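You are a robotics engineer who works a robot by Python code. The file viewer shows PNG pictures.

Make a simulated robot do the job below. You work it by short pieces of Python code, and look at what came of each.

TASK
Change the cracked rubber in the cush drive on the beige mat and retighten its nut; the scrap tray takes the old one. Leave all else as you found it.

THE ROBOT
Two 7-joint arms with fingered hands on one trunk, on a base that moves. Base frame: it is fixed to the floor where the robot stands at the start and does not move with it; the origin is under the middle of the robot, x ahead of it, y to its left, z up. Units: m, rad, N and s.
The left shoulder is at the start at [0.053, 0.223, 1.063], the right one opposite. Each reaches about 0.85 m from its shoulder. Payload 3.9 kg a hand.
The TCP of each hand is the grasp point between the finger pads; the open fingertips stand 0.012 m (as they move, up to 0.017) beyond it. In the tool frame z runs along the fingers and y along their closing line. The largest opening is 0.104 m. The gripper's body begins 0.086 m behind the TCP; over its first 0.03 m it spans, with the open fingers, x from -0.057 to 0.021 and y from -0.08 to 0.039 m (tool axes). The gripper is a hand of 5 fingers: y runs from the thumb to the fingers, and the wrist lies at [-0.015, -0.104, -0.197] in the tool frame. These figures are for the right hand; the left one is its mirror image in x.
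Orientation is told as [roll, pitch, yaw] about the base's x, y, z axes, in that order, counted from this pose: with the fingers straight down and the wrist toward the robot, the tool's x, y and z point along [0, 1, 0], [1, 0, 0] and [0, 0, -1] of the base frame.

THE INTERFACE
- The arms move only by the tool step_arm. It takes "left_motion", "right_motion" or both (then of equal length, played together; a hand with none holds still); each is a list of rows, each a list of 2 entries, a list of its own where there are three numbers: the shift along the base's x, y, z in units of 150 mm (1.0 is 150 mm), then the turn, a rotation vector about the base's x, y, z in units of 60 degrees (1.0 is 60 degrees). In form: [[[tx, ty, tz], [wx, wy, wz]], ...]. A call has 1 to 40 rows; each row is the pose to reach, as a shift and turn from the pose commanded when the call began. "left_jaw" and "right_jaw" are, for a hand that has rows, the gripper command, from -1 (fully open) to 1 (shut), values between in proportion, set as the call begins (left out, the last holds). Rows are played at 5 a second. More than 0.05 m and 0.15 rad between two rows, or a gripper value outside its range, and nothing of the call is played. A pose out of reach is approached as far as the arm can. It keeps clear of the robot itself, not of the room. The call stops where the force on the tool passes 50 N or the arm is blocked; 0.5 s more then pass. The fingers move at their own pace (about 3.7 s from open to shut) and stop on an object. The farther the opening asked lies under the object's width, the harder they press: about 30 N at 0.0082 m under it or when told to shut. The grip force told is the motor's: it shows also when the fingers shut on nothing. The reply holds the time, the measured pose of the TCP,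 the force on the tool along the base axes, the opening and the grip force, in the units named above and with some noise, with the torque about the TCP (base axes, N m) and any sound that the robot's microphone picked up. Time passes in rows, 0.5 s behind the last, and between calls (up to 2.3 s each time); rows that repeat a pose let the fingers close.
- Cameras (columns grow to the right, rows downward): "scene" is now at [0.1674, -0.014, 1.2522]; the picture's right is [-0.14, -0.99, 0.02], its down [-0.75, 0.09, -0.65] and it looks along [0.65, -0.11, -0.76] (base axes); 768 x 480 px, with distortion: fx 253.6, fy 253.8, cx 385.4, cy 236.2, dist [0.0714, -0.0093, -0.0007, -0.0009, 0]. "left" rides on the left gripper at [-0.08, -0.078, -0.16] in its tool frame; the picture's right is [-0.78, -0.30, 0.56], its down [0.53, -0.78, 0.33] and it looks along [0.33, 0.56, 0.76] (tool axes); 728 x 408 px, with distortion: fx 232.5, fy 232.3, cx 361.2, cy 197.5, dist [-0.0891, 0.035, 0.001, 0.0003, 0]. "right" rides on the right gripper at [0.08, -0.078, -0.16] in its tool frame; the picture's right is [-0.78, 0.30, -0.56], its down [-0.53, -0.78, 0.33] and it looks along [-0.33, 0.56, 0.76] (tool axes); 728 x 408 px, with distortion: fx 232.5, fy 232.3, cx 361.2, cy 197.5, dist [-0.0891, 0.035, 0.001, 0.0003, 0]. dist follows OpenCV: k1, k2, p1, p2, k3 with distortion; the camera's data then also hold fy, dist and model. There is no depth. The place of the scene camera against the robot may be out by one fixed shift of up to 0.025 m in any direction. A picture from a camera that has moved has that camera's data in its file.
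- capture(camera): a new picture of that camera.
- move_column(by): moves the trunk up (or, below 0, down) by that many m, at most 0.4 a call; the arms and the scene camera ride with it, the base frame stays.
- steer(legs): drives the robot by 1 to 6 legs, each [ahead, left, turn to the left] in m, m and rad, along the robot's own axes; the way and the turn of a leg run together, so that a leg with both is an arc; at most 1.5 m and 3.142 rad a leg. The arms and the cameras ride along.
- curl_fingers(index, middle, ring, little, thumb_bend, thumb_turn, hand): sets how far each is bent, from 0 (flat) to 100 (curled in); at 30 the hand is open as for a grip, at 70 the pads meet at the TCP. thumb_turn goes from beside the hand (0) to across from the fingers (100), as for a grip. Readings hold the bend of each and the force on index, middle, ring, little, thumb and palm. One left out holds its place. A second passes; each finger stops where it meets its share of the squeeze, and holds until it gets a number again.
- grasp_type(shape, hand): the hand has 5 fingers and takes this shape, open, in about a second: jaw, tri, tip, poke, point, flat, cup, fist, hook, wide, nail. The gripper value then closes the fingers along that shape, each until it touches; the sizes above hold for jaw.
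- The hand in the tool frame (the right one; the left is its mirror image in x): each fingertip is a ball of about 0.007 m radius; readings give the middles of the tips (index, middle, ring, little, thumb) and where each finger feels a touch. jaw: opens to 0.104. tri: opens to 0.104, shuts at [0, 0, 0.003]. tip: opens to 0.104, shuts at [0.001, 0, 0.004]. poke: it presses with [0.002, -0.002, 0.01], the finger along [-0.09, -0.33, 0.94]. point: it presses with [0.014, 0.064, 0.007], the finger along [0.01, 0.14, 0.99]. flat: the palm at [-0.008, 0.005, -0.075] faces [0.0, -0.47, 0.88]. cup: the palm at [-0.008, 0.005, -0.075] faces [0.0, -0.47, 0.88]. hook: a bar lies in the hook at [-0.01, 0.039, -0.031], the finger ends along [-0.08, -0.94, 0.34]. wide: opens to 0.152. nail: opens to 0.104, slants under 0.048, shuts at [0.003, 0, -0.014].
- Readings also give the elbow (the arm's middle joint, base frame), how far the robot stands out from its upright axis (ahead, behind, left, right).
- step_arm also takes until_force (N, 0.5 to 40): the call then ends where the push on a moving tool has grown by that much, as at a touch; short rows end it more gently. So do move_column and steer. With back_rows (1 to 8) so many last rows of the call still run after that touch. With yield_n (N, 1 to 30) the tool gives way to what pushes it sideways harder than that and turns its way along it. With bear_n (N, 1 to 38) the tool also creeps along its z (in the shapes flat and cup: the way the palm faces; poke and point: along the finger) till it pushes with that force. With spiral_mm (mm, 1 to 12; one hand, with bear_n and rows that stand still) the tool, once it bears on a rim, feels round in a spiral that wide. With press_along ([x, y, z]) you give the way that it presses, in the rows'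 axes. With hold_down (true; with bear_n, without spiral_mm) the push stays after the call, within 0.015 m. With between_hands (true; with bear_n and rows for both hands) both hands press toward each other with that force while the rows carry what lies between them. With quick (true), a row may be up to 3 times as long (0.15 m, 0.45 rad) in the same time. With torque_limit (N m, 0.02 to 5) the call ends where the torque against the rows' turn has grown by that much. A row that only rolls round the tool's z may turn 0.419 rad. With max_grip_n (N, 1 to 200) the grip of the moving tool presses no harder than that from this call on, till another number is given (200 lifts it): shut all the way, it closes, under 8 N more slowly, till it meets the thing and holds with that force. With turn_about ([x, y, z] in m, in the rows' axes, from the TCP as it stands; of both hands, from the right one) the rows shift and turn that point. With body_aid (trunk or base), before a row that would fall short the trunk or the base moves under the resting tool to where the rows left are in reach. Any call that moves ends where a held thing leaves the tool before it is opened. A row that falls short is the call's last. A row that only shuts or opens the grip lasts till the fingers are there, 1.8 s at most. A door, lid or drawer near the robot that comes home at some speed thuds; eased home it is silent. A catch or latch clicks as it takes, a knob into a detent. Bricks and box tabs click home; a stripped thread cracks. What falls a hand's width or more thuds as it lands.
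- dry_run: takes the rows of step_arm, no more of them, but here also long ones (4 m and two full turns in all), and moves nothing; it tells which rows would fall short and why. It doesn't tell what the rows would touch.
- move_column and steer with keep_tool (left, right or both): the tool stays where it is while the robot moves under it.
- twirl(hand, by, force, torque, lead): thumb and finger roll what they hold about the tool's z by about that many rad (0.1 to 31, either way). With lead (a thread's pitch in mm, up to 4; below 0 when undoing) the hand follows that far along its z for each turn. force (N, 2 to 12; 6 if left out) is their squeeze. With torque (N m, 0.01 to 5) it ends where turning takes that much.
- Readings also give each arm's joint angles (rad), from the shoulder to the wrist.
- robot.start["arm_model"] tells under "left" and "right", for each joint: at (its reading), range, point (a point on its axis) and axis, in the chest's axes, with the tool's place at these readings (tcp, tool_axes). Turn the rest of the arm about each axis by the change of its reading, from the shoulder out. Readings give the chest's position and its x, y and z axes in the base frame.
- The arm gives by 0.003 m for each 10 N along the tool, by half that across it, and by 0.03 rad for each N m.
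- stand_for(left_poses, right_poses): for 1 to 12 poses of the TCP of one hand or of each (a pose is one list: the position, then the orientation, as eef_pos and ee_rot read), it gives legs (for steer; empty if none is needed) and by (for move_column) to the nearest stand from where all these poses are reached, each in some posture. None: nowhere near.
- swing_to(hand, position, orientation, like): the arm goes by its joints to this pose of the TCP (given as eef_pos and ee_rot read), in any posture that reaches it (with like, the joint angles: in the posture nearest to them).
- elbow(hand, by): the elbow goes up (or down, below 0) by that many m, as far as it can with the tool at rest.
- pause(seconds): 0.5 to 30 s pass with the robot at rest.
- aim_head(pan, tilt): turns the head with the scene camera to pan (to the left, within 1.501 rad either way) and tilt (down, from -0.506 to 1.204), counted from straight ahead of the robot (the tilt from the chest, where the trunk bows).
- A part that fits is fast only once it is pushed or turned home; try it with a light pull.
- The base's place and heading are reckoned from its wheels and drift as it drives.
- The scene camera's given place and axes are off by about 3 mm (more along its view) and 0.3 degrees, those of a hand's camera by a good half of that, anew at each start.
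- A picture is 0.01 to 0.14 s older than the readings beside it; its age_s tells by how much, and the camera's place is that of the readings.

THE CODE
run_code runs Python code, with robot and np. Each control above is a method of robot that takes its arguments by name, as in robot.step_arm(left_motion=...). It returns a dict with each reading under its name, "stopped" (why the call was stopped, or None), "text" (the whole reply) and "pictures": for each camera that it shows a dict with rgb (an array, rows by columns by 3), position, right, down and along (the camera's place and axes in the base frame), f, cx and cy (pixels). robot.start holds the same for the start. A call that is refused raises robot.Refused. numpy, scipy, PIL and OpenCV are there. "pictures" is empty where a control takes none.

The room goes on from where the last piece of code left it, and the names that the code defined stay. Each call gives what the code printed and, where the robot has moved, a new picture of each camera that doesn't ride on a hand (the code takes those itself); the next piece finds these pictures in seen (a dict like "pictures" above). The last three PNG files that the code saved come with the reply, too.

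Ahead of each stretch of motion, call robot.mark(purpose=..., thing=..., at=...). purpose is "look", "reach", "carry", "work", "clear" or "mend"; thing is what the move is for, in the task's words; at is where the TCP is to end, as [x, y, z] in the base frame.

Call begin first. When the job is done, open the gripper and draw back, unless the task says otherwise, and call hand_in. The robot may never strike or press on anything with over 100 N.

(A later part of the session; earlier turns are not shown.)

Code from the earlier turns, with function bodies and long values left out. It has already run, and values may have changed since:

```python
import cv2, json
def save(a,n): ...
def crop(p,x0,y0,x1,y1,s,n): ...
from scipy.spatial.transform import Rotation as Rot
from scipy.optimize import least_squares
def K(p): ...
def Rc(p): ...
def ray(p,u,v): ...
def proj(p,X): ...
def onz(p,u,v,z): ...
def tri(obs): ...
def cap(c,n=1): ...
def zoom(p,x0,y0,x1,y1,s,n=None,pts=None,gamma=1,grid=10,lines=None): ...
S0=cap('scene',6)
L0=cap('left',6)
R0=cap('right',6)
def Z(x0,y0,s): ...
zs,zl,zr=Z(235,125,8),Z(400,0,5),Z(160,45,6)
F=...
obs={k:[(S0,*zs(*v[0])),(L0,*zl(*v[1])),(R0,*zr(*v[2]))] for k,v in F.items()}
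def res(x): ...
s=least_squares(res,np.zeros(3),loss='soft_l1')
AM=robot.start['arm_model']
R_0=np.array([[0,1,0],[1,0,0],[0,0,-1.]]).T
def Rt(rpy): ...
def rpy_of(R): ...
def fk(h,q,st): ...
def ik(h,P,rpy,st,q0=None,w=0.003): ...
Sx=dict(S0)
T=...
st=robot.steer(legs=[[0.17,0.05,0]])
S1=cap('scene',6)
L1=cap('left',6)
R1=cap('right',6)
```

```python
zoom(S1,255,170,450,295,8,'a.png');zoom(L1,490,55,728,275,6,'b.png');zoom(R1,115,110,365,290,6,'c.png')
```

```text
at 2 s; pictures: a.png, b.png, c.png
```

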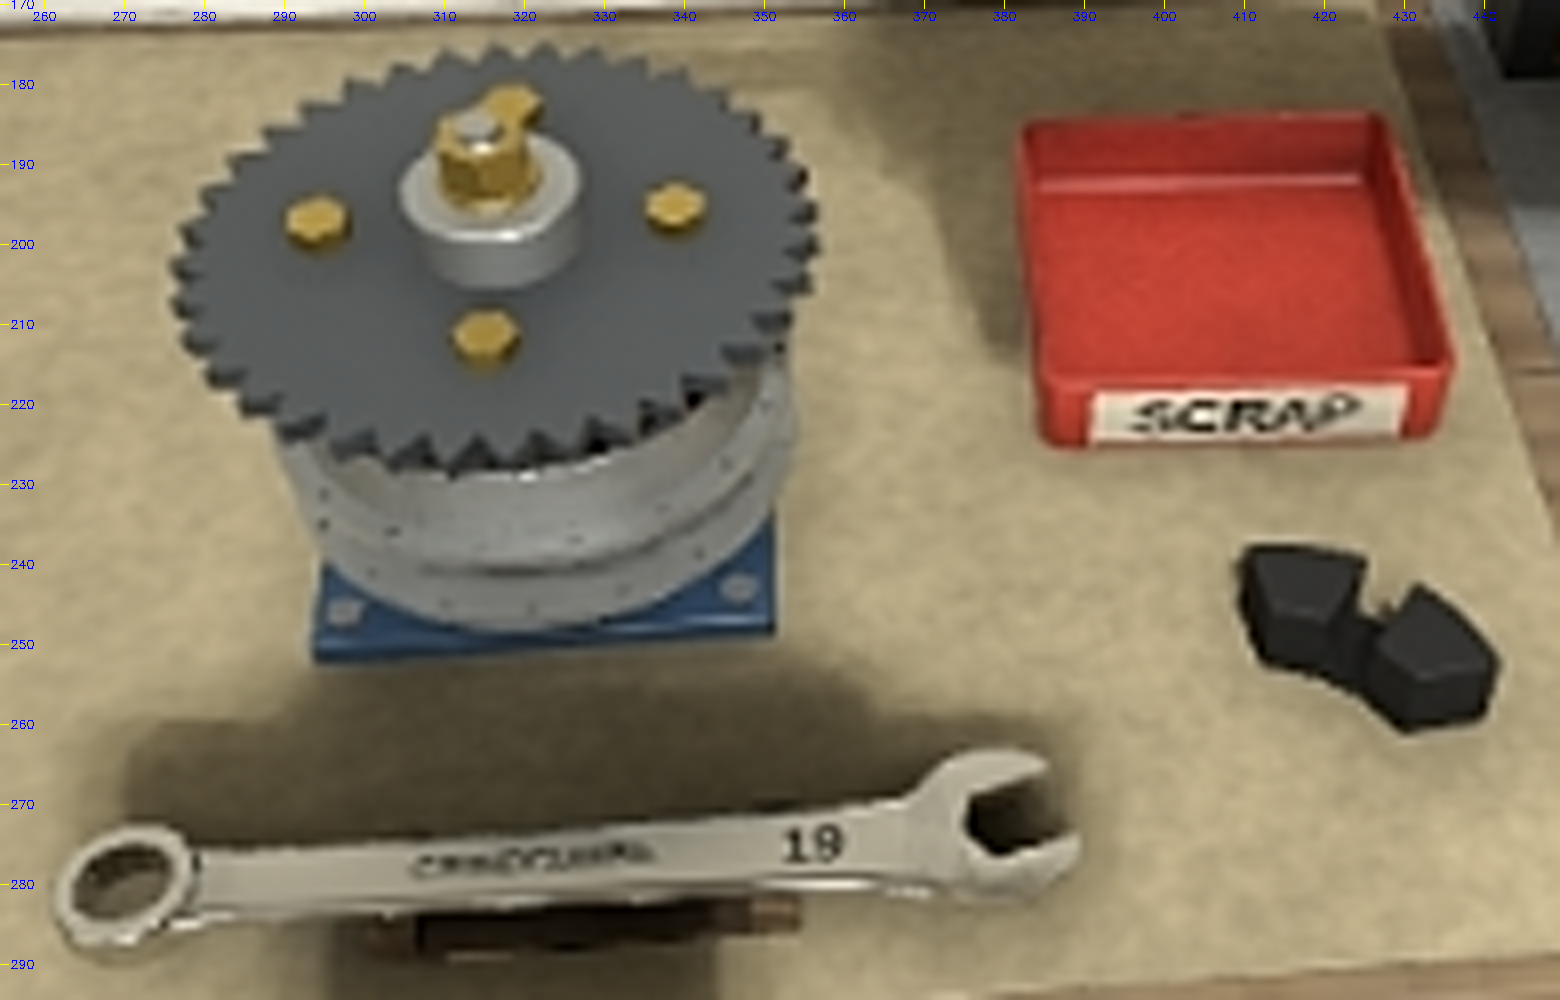

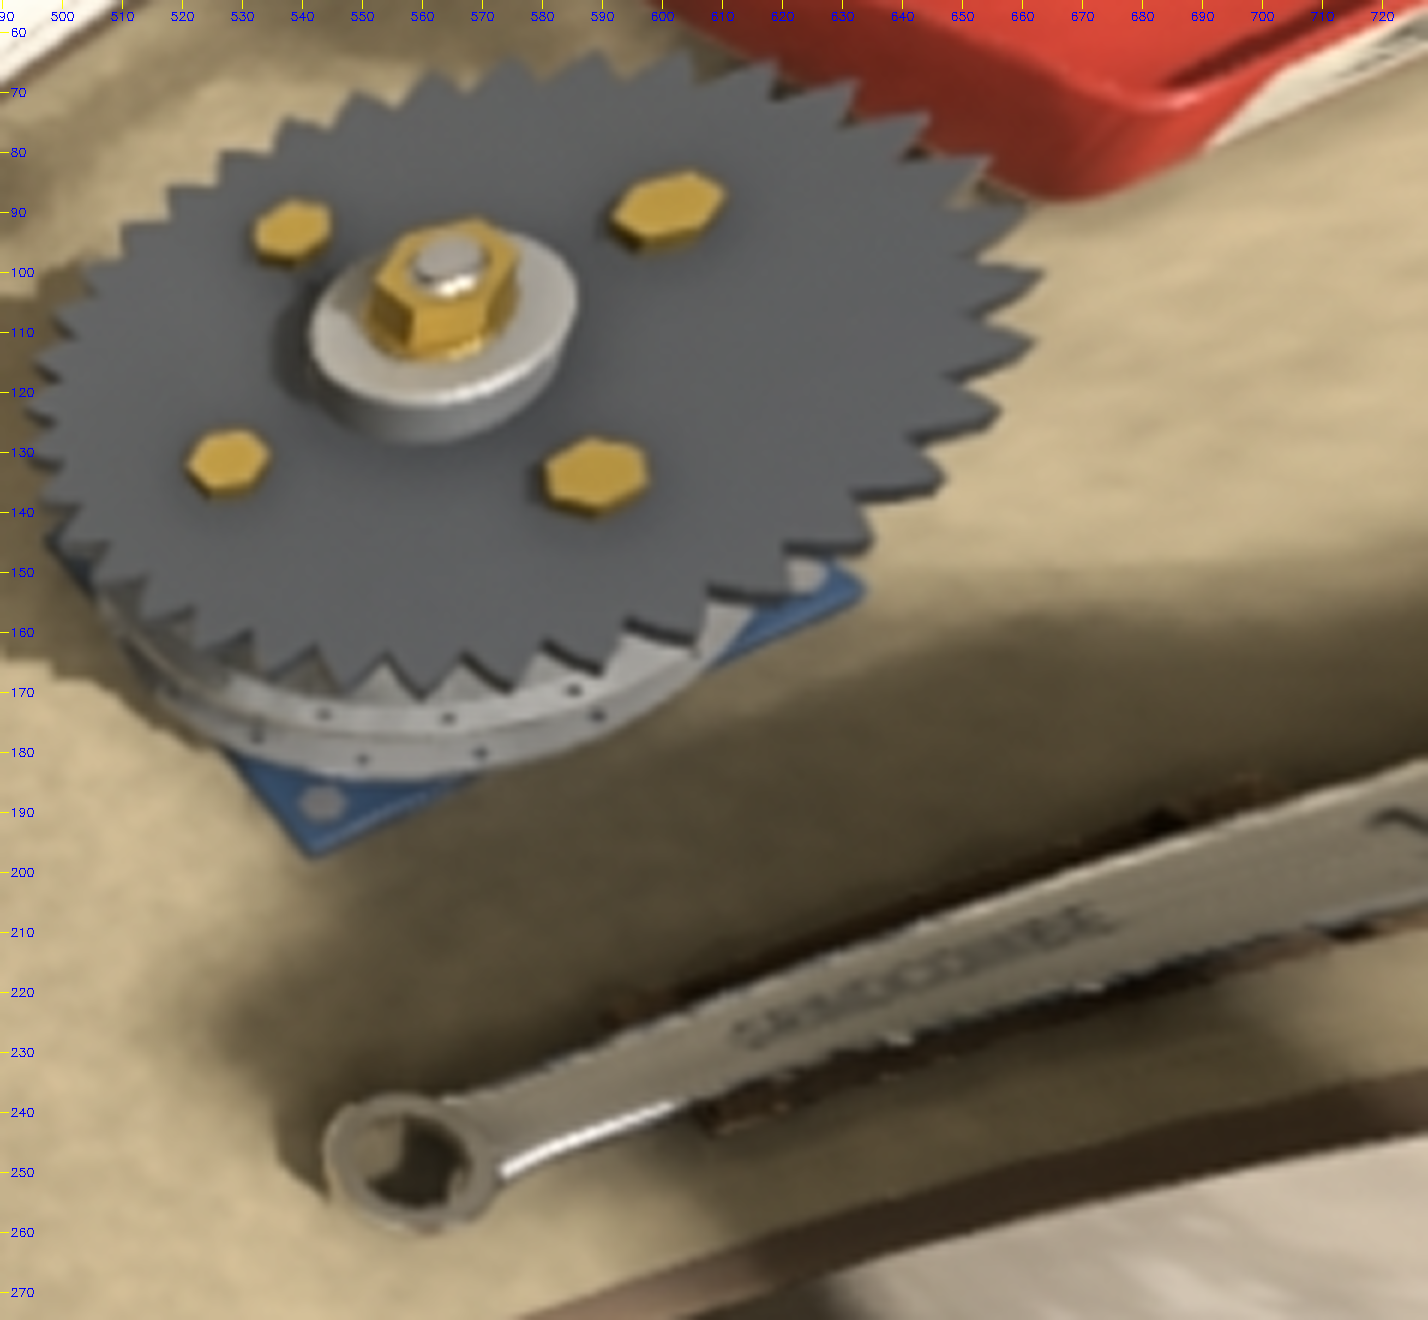

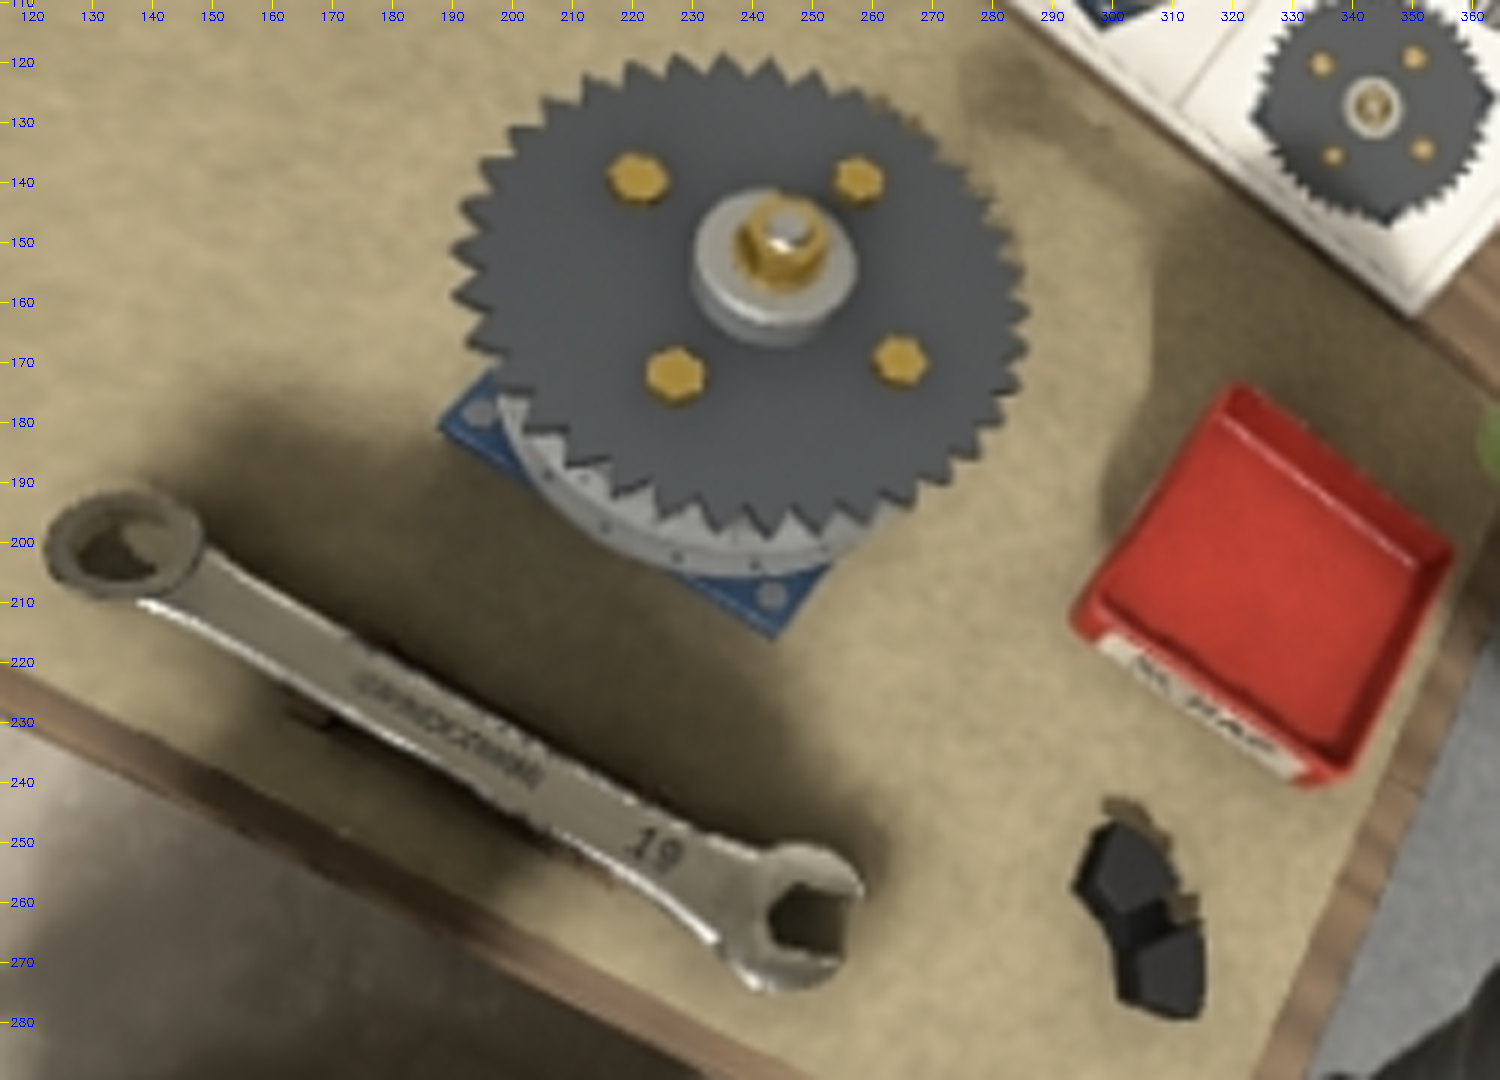

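```python
PIC={'S0':S0,'L0':L0,'R0':R0,'S1':S1,'L1':L1,'R1':R1}
OB=[]
for k in('stud','bL','bF','bR','sL','sR','ring','19','plateL','plateR'):
    for nm,(p,u,v) in zip(('S0','L0','R0'),obs[k]): OB.append((nm,k,u,v))
def add(nm,z,d):
    for k,xy in d.items(): OB.append((nm,k,*z(*xy)))
add('S1',Z(255,170,8),{'stud':(477,123),'bL':(316,219),'bF':(485,334),'bR':(675,203),'sL':(343,611),'sR':(739,589),'ring':(124,877),'19':(813,845),'plateL':(313,664),'plateR':(776,635)})
add('L1',Z(490,55,6),{'stud':(449,257),'bL':(229,459),'bF':(596,471),'bR':(668,205),'bB':(292,229),'sL':(322,802),'ring':(413,1157),'plateL':(313,861)})
add('R1',Z(115,110,6),{'stud':(789,226),'bL':(639,177),'bF':(676,373),'bR':(901,359),'bB':(859,178),'sL':(480,412),'sR':(771,595),'ring':(124,543),'19':(654,848),'plateL':(436,427),'plateR':(776,642)})
def gold(p,u,v,r=7):
    a=p['rgb'].astype(float);m=np.clip((a[...,0]-a[...,2]-40)/60,0,1)
    yy,xx=np.mgrid[:a.shape[0],:a.shape[1]];m=m*((xx-u)**2+(yy-v)**2<r*r)
    return (m*xx).sum()/m.sum(),(m*yy).sum()/m.sum()
CAL={c:np.zeros(6) for c in'SLR'}
def fix(p,c,e=None,odo=None,cal=None):
    x=(CAL[c] if cal is None else cal)+(0 if e is None else e);R=Rc(p).T;U,_,V=np.linalg.svd(R);R=U@V;pos=np.array(p['position'])+R@x[:3];R=R@Rot.from_rotvec(x[3:]).as_matrix()
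    if odo is not None:
        Q=Rot.from_rotvec([0,0,odo[2]]).as_matrix();R=Q@R;pos=Q@pos+[odo[0],odo[1],0]
    q=dict(p);q.update(position=pos,right=R[:,0],down=R[:,1],along=R[:,2]);return q
def BA(show=True):
    global PT,FP
    names=sorted({o[0] for o in OB});keys=sorted({o[1] for o in OB})
    keys=[k for k in keys if sum(o[1]==k for o in OB)>1]
    X0=np.array([tri([(PIC[n],u,v) for n,kk,u,v in OB if kk==k])[0] for k in keys])
    by={n:([keys.index(o[1]) for o in OB if o[0]==n and o[1] in keys],np.array([o[2:] for o in OB if o[0]==n and o[1] in keys])) for n in names}
    def un(x):
        cal=dict(zip('SLR',x[:18].reshape(3,6)));odo=x[18:21];e=x[21:21+6*len(names)].reshape(-1,6);X=x[21+6*len(names):].reshape(-1,3)
        return cal,odo,e,X,{n:fix(PIC[n],n[0],e[i],odo if n[1:]=='0' else None,cal[n[0]]) for i,n in enumerate(names)}
    def f(x):
        cal,odo,e,X,P=un(x)
        r=[((proj(P[n],X[by[n][0]])-by[n][1])/.25).ravel() for n in names]
        r+=[cal['S']/([.015]*3+[.004]*3),cal['L']/([.0015]*3+[.0025]*3),cal['R']/([.0015]*3+[.0025]*3),odo/[.004,.004,.005],(e/([.0003]*3+[.0008]*3)).ravel()]
        zb=np.array([X[keys.index(k),2] for k in('bL','bF','bR','bB')]);r.append((zb-zb.mean())/.0002)
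        return np.concatenate(r)
    s=least_squares(f,np.r_[np.zeros(21+6*len(names)),X0.ravel()],x_scale=.001,loss='soft_l1',f_scale=2,max_nfev=40)
    cal,odo,e,X,FP=un(s.x);CAL.update(cal);PT=dict(zip(keys,X))
    if show:
        print(cal,odo,s.cost)
        for k in keys:print(k,PT[k])
        print({n:round(float(np.abs(proj(FP[n],X[by[n][0]])-by[n][1]).max()),2) for n in names})
BA()
def ortho(p,cx,cy,z,hx,hy,res=.0002,gamma=1,g=.01):
    # picture: up=+x, left=+y
    xs=np.arange(cx+hx,cx-hx,-res);ys=np.arange(cy+hy,cy-hy,-res);X,Y=np.meshgrid(xs,ys,indexing='ij')
    uv=proj(p,np.c_[X.ravel(),Y.ravel(),np.full(X.size,z)]).reshape(*X.shape,2).astype(np.float32)
    a=cv2.remap(p['rgb'],uv[...,0],uv[...,1],cv2.INTER_CUBIC);a=(255*(a/255.)**gamma).astype(np.uint8)
    gx=np.arange(np.ceil((cx-hx)/g),np.floor((cx+hx)/g)+1)*g;gy=np.arange(np.ceil((cy-hy)/g),np.floor((cy+hy)/g)+1)*g
    for x in gx:
        r=int(round((cx+hx-x)/res));cv2.putText(a,'%d'%round(x*1000),(0,r+4),0,.35,(0,0,255),1)
        for y in gy:
            c=int(round((cy+hy-y)/res));cv2.drawMarker(a,(c,r),(0,255,255),0,4,1)
    for y in gy: cv2.putText(a,'%d'%round(y*1000),(int((cy+hy-y)/res)-10,10),0,.35,(0,0,255),1)
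    return a
save(np.vstack([ortho(FP[n],.597,.095,.823,.03,.135,gamma=.7) for n in('L0','R0','S1','L1','R1')]),'a.png')
save(np.hstack([ortho(FP[n],.734,.101,.928,.025,.025,.0001) for n in('S1','L1','R1')]),'b.png')
```

```text
{'S': array([0.0068, 0.0156, 0.0095, 0.0001, 0.0006, 0.0007]), 'L': array([-0.0013,  0.0007, -0.0018,  0.0015,  0.    ,  0.0013]), 'R': array([ 0.0001, -0.    ,  0.0026, -0.0004, -0.0001, -0.0023])} [ 0.0008  0.0019 -0.0037] 30.79630186424319
19 [0.5948 0.0374 0.821 ]
bB [0.7779 0.0978 0.9028]
bF [0.6918 0.1016 0.9028]
bL [0.7368 0.1426 0.9028]
bR [0.7328 0.0567 0.9029]
plateL [0.6774 0.1619 0.8056]
plateR [0.6721 0.0426 0.8049]
ring [0.6042 0.1926 0.8246]
sL [0.6863 0.1534 0.8145]
sR [0.6814 0.0514 0.814 ]
stud [0.7348 0.0995 0.929 ]
{'L0': 0.4, 'L1': 0.24, 'R0': 0.3, 'R1': 0.35, 'S0': 0.33, 'S1': 0.44}
at 2 s; pictures: a.png, b.png
```

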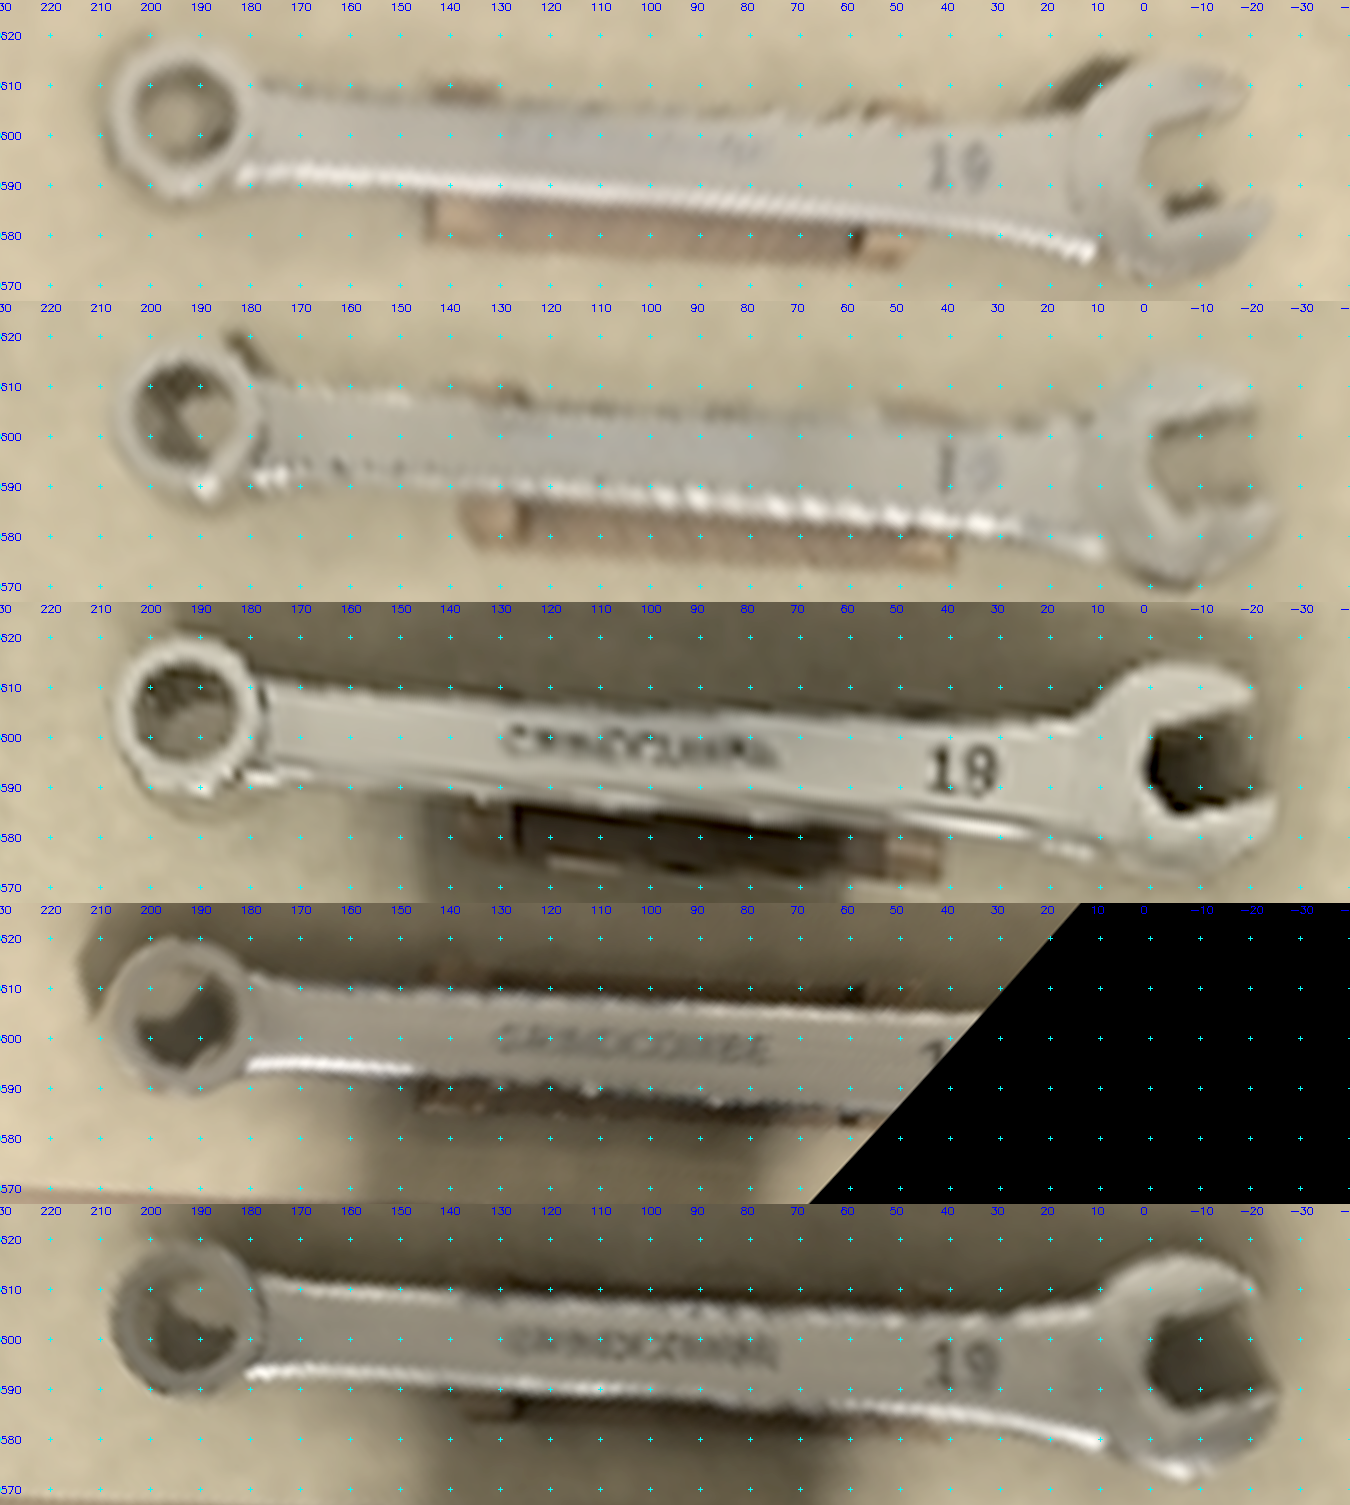

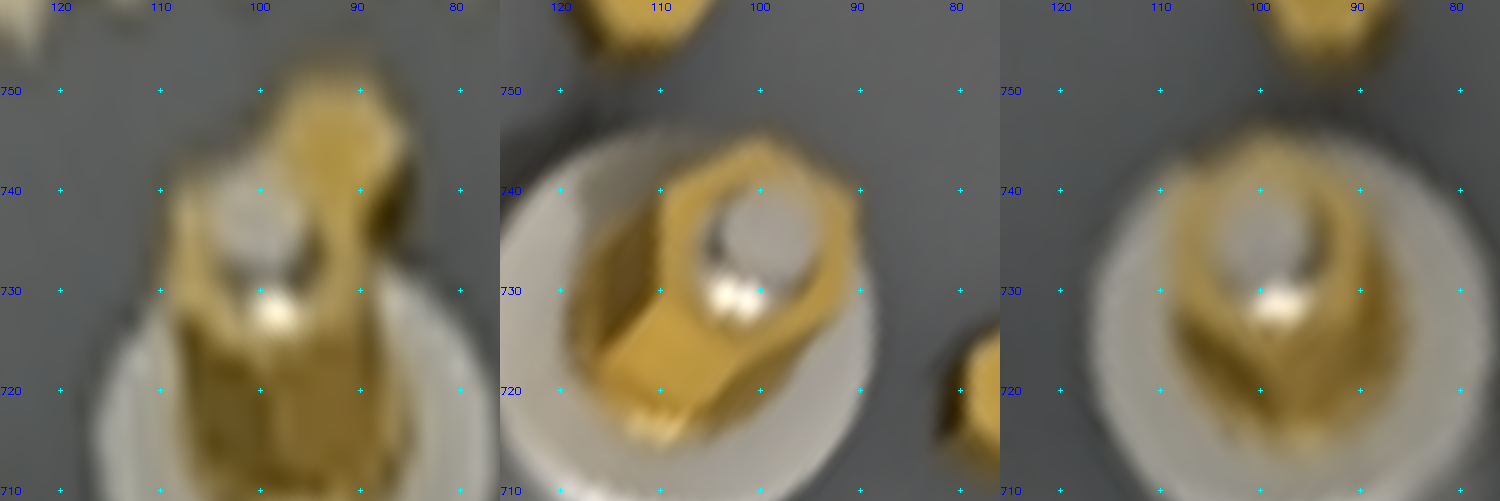

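```python
for i in range(4):
    q=robot.capture(camera='left');p=q['pictures']['left'];print(p['position'],p['right'],p['down'],p['along'])
print(q['text'],q['taken'])
for n in('L0','R0','L1','R1'): print(n,PIC[n]['position'],(Rc(PIC[n])@R_0).ravel())
def mkrows(P0,Ra,wps,v=.03,w=.11,n=None,ease=True):
    # smooth path through waypoints [(pos,rpy)], rounded corners
    Ps=[np.array(P0,float)]+[np.array(a,float) for a,b in wps];Rs=[Ra]+[Rt(b) for a,b in wps]
    V=np.array([np.r_[P-Ps[0],Rot.from_matrix(R@Ra.T).as_rotvec()] for P,R in zip(Ps,Rs)])
    d=np.diff(V,axis=0);T=np.r_[0,np.cumsum(np.maximum(np.maximum(np.linalg.norm(d[:,:3],axis=1)/v,np.linalg.norm(d[:,3:],axis=1)/w),1e-6))]
    if n is None: n=max(1,int(np.ceil(T[-1]*(1.25 if ease else 1))))
    u=np.arange(1,n+1)/n
    if ease: u=.5*u+.5*(3*u*u-2*u**3)
    Q=np.array([np.interp(u*T[-1],T,V[:,k]) for k in range(6)]).T
    return [[list(map(float,q[:3]/.15)),list(map(float,q[3:]/(np.pi/3)))] for q in Q]
rows=mkrows(st['left_eef_pos'],Rt(st['left_ee_rot']),[([.598,.097,.87],[0,0,-.06]),([.598,.097,.825],[0,0,-.06]),([.6,.12,.96],[0,0,-.06]),([.72,.21,.93],[0,0,.19]),([.66,.18,.93],[0,0,.8]),([.81,.17,.93],[0,0,-.85])],v=.05,w=.15,n=40)
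print(robot.dry_run(left_motion=rows)['text'])
print(tri([(FP['S0'],376,140),(FP['S1'],399,169),(FP['R1'],*Z(115,110,6)(1412,316))]),tri([(FP['S0'],371,21.5),(FP['R1'],429,74)]),tri([(FP['S0'],210,15),(FP['S1'],214,33),(FP['L1'],306,15)]))
```

```text
[0.5716 0.2625 1.219 ] [-0.298  -0.7767 -0.555 ] [-0.7762  0.5355 -0.3325] [ 0.5555  0.3317 -0.7625]
[0.5716 0.2625 1.219 ] [-0.298  -0.7767 -0.555 ] [-0.7762  0.5355 -0.3325] [ 0.5555  0.3317 -0.7625]
[0.5716 0.2625 1.219 ] [-0.298  -0.7767 -0.555 ] [-0.7762  0.5355 -0.3325] [ 0.5555  0.3317 -0.7625]
[0.5716 0.2625 1.219 ] [-0.298  -0.7767 -0.555 ] [-0.7762  0.5355 -0.3325] [ 0.5555  0.3317 -0.7625]
taken 
L0 [0.4015 0.2131 1.2187] [-0.7766 -0.2956  0.5563  0.5336 -0.7781  0.3315  0.3349  0.5543  0.762 ]
R0 [ 0.3502 -0.0153  1.2937] [-0.7751  0.2954 -0.5585 -0.5347 -0.7777  0.3307 -0.3366  0.555   0.7607]
L1 [0.5716 0.2625 1.219 ] [-0.7767 -0.298   0.555   0.5355 -0.7762  0.3325  0.3317  0.5555  0.7625]
R1 [0.5186 0.0345 1.2922] [-0.7771  0.2954 -0.5557 -0.5331 -0.7783  0.3317 -0.3345  0.554   0.7623]
every row is in reach
left fingertips at the last pose, as now bent (base frame): [[0.842, 0.123, 0.928], [0.856, 0.133, 0.927], [0.869, 0.143, 0.931], [0.878, 0.156, 0.95], [0.77, 0.214, 0.929]]
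(array([ 0.9621, -0.114 ,  0.7952]), [array([-0.6,  0.3]), array([ 0. , -0.1]), array([0.7, 0.3])]) (array([ 1.115 , -0.1215,  1.0622]), [array([-0.7,  0.7]), array([1. , 0.2])]) (array([1.1222, 0.2992, 1.0677]), [array([-0.2, -0.4]), array([ 0.1, -0.6]), array([0.5, 1.1])])
at 2 s; pictures: scene
```

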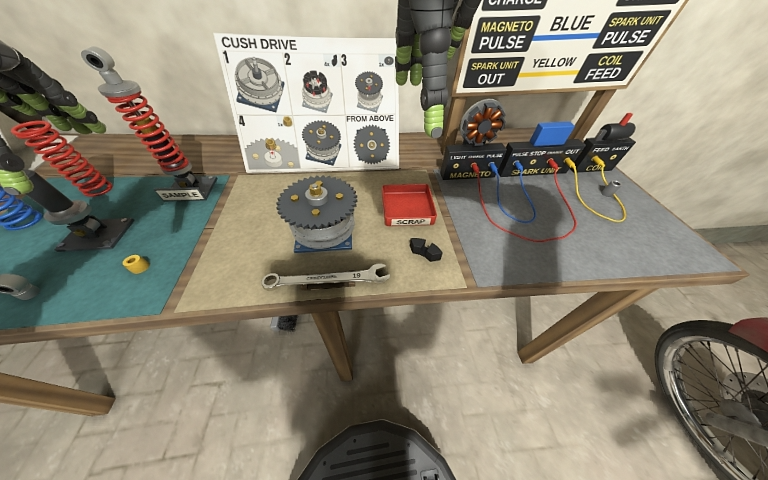

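```python
MT={'left':np.array([-.08,-.078,-.16]),'right':np.array([.08,-.078,-.16])}
def orth(M): U,_,V=np.linalg.svd(M);return U@V
MR={'left':orth(np.array([[-.776,-.2955,.557],[.534,-.778,.331],[.335,.5545,.7615]])),'right':orth(np.array([[-.776,.2955,-.557],[-.534,-.778,.331],[-.335,.5545,.7615]]))}
def tcp_of(p,h):
    R=orth(Rc(p).T@MR[h]);return np.array(p['position'])-R@MT[h],R
def tcp(h): return tcp_of(robot.capture(camera=h)['pictures'][h],h)
CMD={h:tcp(h) for h in('left','right')};LOG=[]
def rep(h,r=None):
    r=r or st;P,R=tcp(h);LOG.append((h,P,R,r[h+'_eef_pos'],r[h+'_ee_rot']))
    print('t',r['time_s'],'STOP',r['stopped']);print(' ',h,'tcp',P,rpy_of(R),'read',r[h+'_eef_pos'],r[h+'_ee_rot'],'cmd',CMD[h][0],rpy_of(CMD[h][1]))
    print('  F',r[h+'_force'],'M',r[h+'_moment'],'w',r[h+'_width'],'g',r[h+'_gripper_force'],'ff',r[h+'_finger forces'])
    known=set(robot.start.keys())
    for k in r:
        if k not in known: print('  ',k,r[k])
def go(h,wps,jaw=None,v=.03,w=.11,n=None,ease=True,hold=0,quiet=False,**kw):
    global st
    rows=mkrows(*CMD[h],wps,v,w,n,ease);rows+= [rows[-1]]*hold
    a={h+'_motion':rows};
    if jaw is not None:a[h+'_jaw']=float(jaw)
    st=robot.step_arm(**a,**kw)
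    if st['stopped'] or any(k in kw for k in('bear_n','yield_n')): CMD[h]=tcp(h)
    else: CMD[h]=(np.array(wps[-1][0],float),Rt(wps[-1][1]))
    if not quiet: rep(h)
    return st
J=lambda w:1-2*w/.104
robot.mark(purpose='reach',thing='spanner',at=[.5984,.097,.825])
go('left',[([.59,.17,.945],[0,0,-.04]),([.584,.098,.872],[0,0,-.06])],jaw=J(.04))
print(st['left_fingertips'],st['left_bend'])
S2=cap('scene',6);L2=cap('left',6);R2=cap('right',6)
zoom(L2,0,0,728,408,2,'a.png',grid=50);zoom(R2,0,0,728,408,2,'b.png',grid=50)
```

```text
t 5.9 STOP None
  left tcp [0.5837 0.0979 0.874 ] [-0.0004  0.0042 -0.0612] read [0.5832, 0.0976, 0.8717] [-0.003, 0.005, -0.061] cmd [0.584 0.098 0.872] [ 0.    0.   -0.06]
  F [-0.7, -0.3, 0.4] M [0.04, -0.02, -0.02] w 0.0412 g 0.1 ff [0.0, 0.0, 0.1, 0.0, 0.0, 0.1]
   left joints allow a turn about the tool's z of [4.363, -1.396]
[[-0.0053, 0.0271, 0.0042], [0.0118, 0.0265, 0.0044], [0.0271, 0.0282, 0.0004], [0.0444, 0.0295, -0.0117], [-0.0005, -0.0278, 0.0028]] [54.0, 55.0, 54.0, 54.0, 53.0, 100.0]
at 6 s; pictures: scene, a.png, b.png
```

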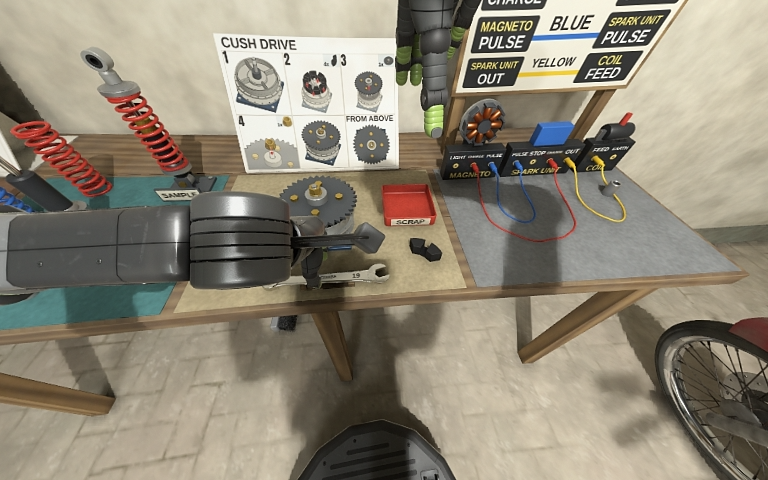

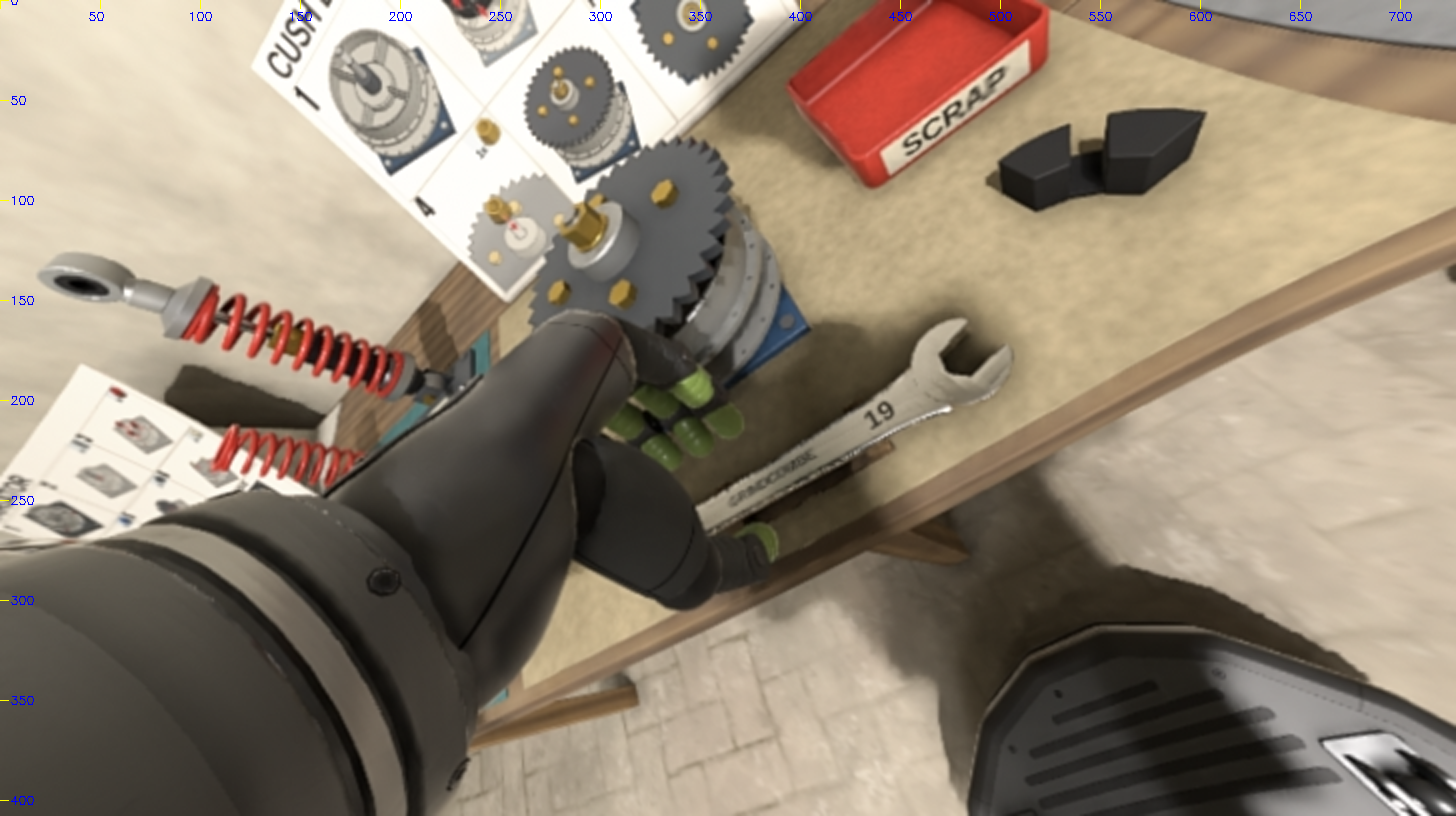

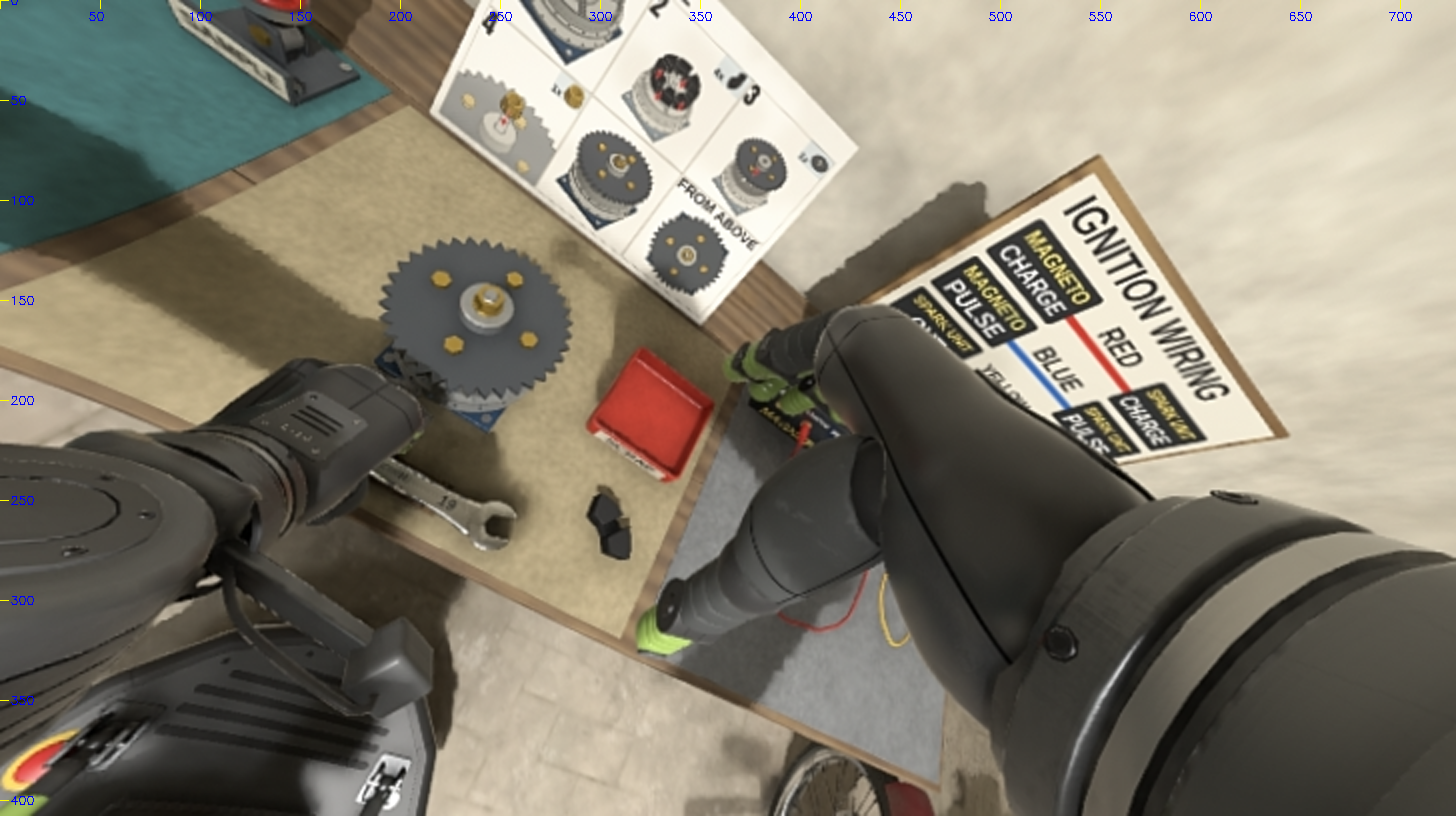

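```python
for q in(R1,R2,S1,S2): print(q['position'],q['right'],q['along'])
print(st['right_eef_pos'],st['right_ee_rot'],tcp_of(R2,'right')[0],rpy_of(tcp_of(R2,'right')[1]))
print(tcp('left')[0],tcp('right')[0])
print(fk('left',st['left_joint angles'],st)[0],st['chest position'])
print(cv2.phaseCorrelate(R1['rgb'][0:160,200:420,1].astype(float),R2['rgb'][0:160,200:420,1].astype(float)))
zoom(L2,260,60,420,200,9,'a.png');zoom(L2,340,145,520,285,8,'b.png',gamma=.7);zoom(L2,480,40,620,120,10,'c.png',gamma=.6)
```

```text
[0.5186 0.0345 1.2922] [ 0.2954 -0.7771  0.5557] [ 0.554  -0.3345 -0.7623]
[0.5206 0.0338 1.2918] [ 0.2947 -0.7771  0.5561] [ 0.5533 -0.3357 -0.7623]
[0.3369 0.0362 1.2523] [-0.1446 -0.9892  0.0225] [ 0.6456 -0.1116 -0.7554]
[0.3373 0.0349 1.2523] [-0.1446 -0.9892  0.0216] [ 0.6454 -0.1109 -0.7557]
[0.5958, -0.0456, 1.1315] [-0.001, 0.003, -0.002] [ 0.5983 -0.0462  1.1317] [ 0.0008  0.0008 -0.0018]
[0.5837 0.0979 0.874 ] [ 0.5983 -0.0462  1.1317]
[0.5826 0.0967 0.8733] [0.1862, 0.0507, 1.0681]
((0.10742925967321071, -0.2242639963968145), 1.0090740101512166)
at 6 s; pictures: a.png, b.png, c.png
```

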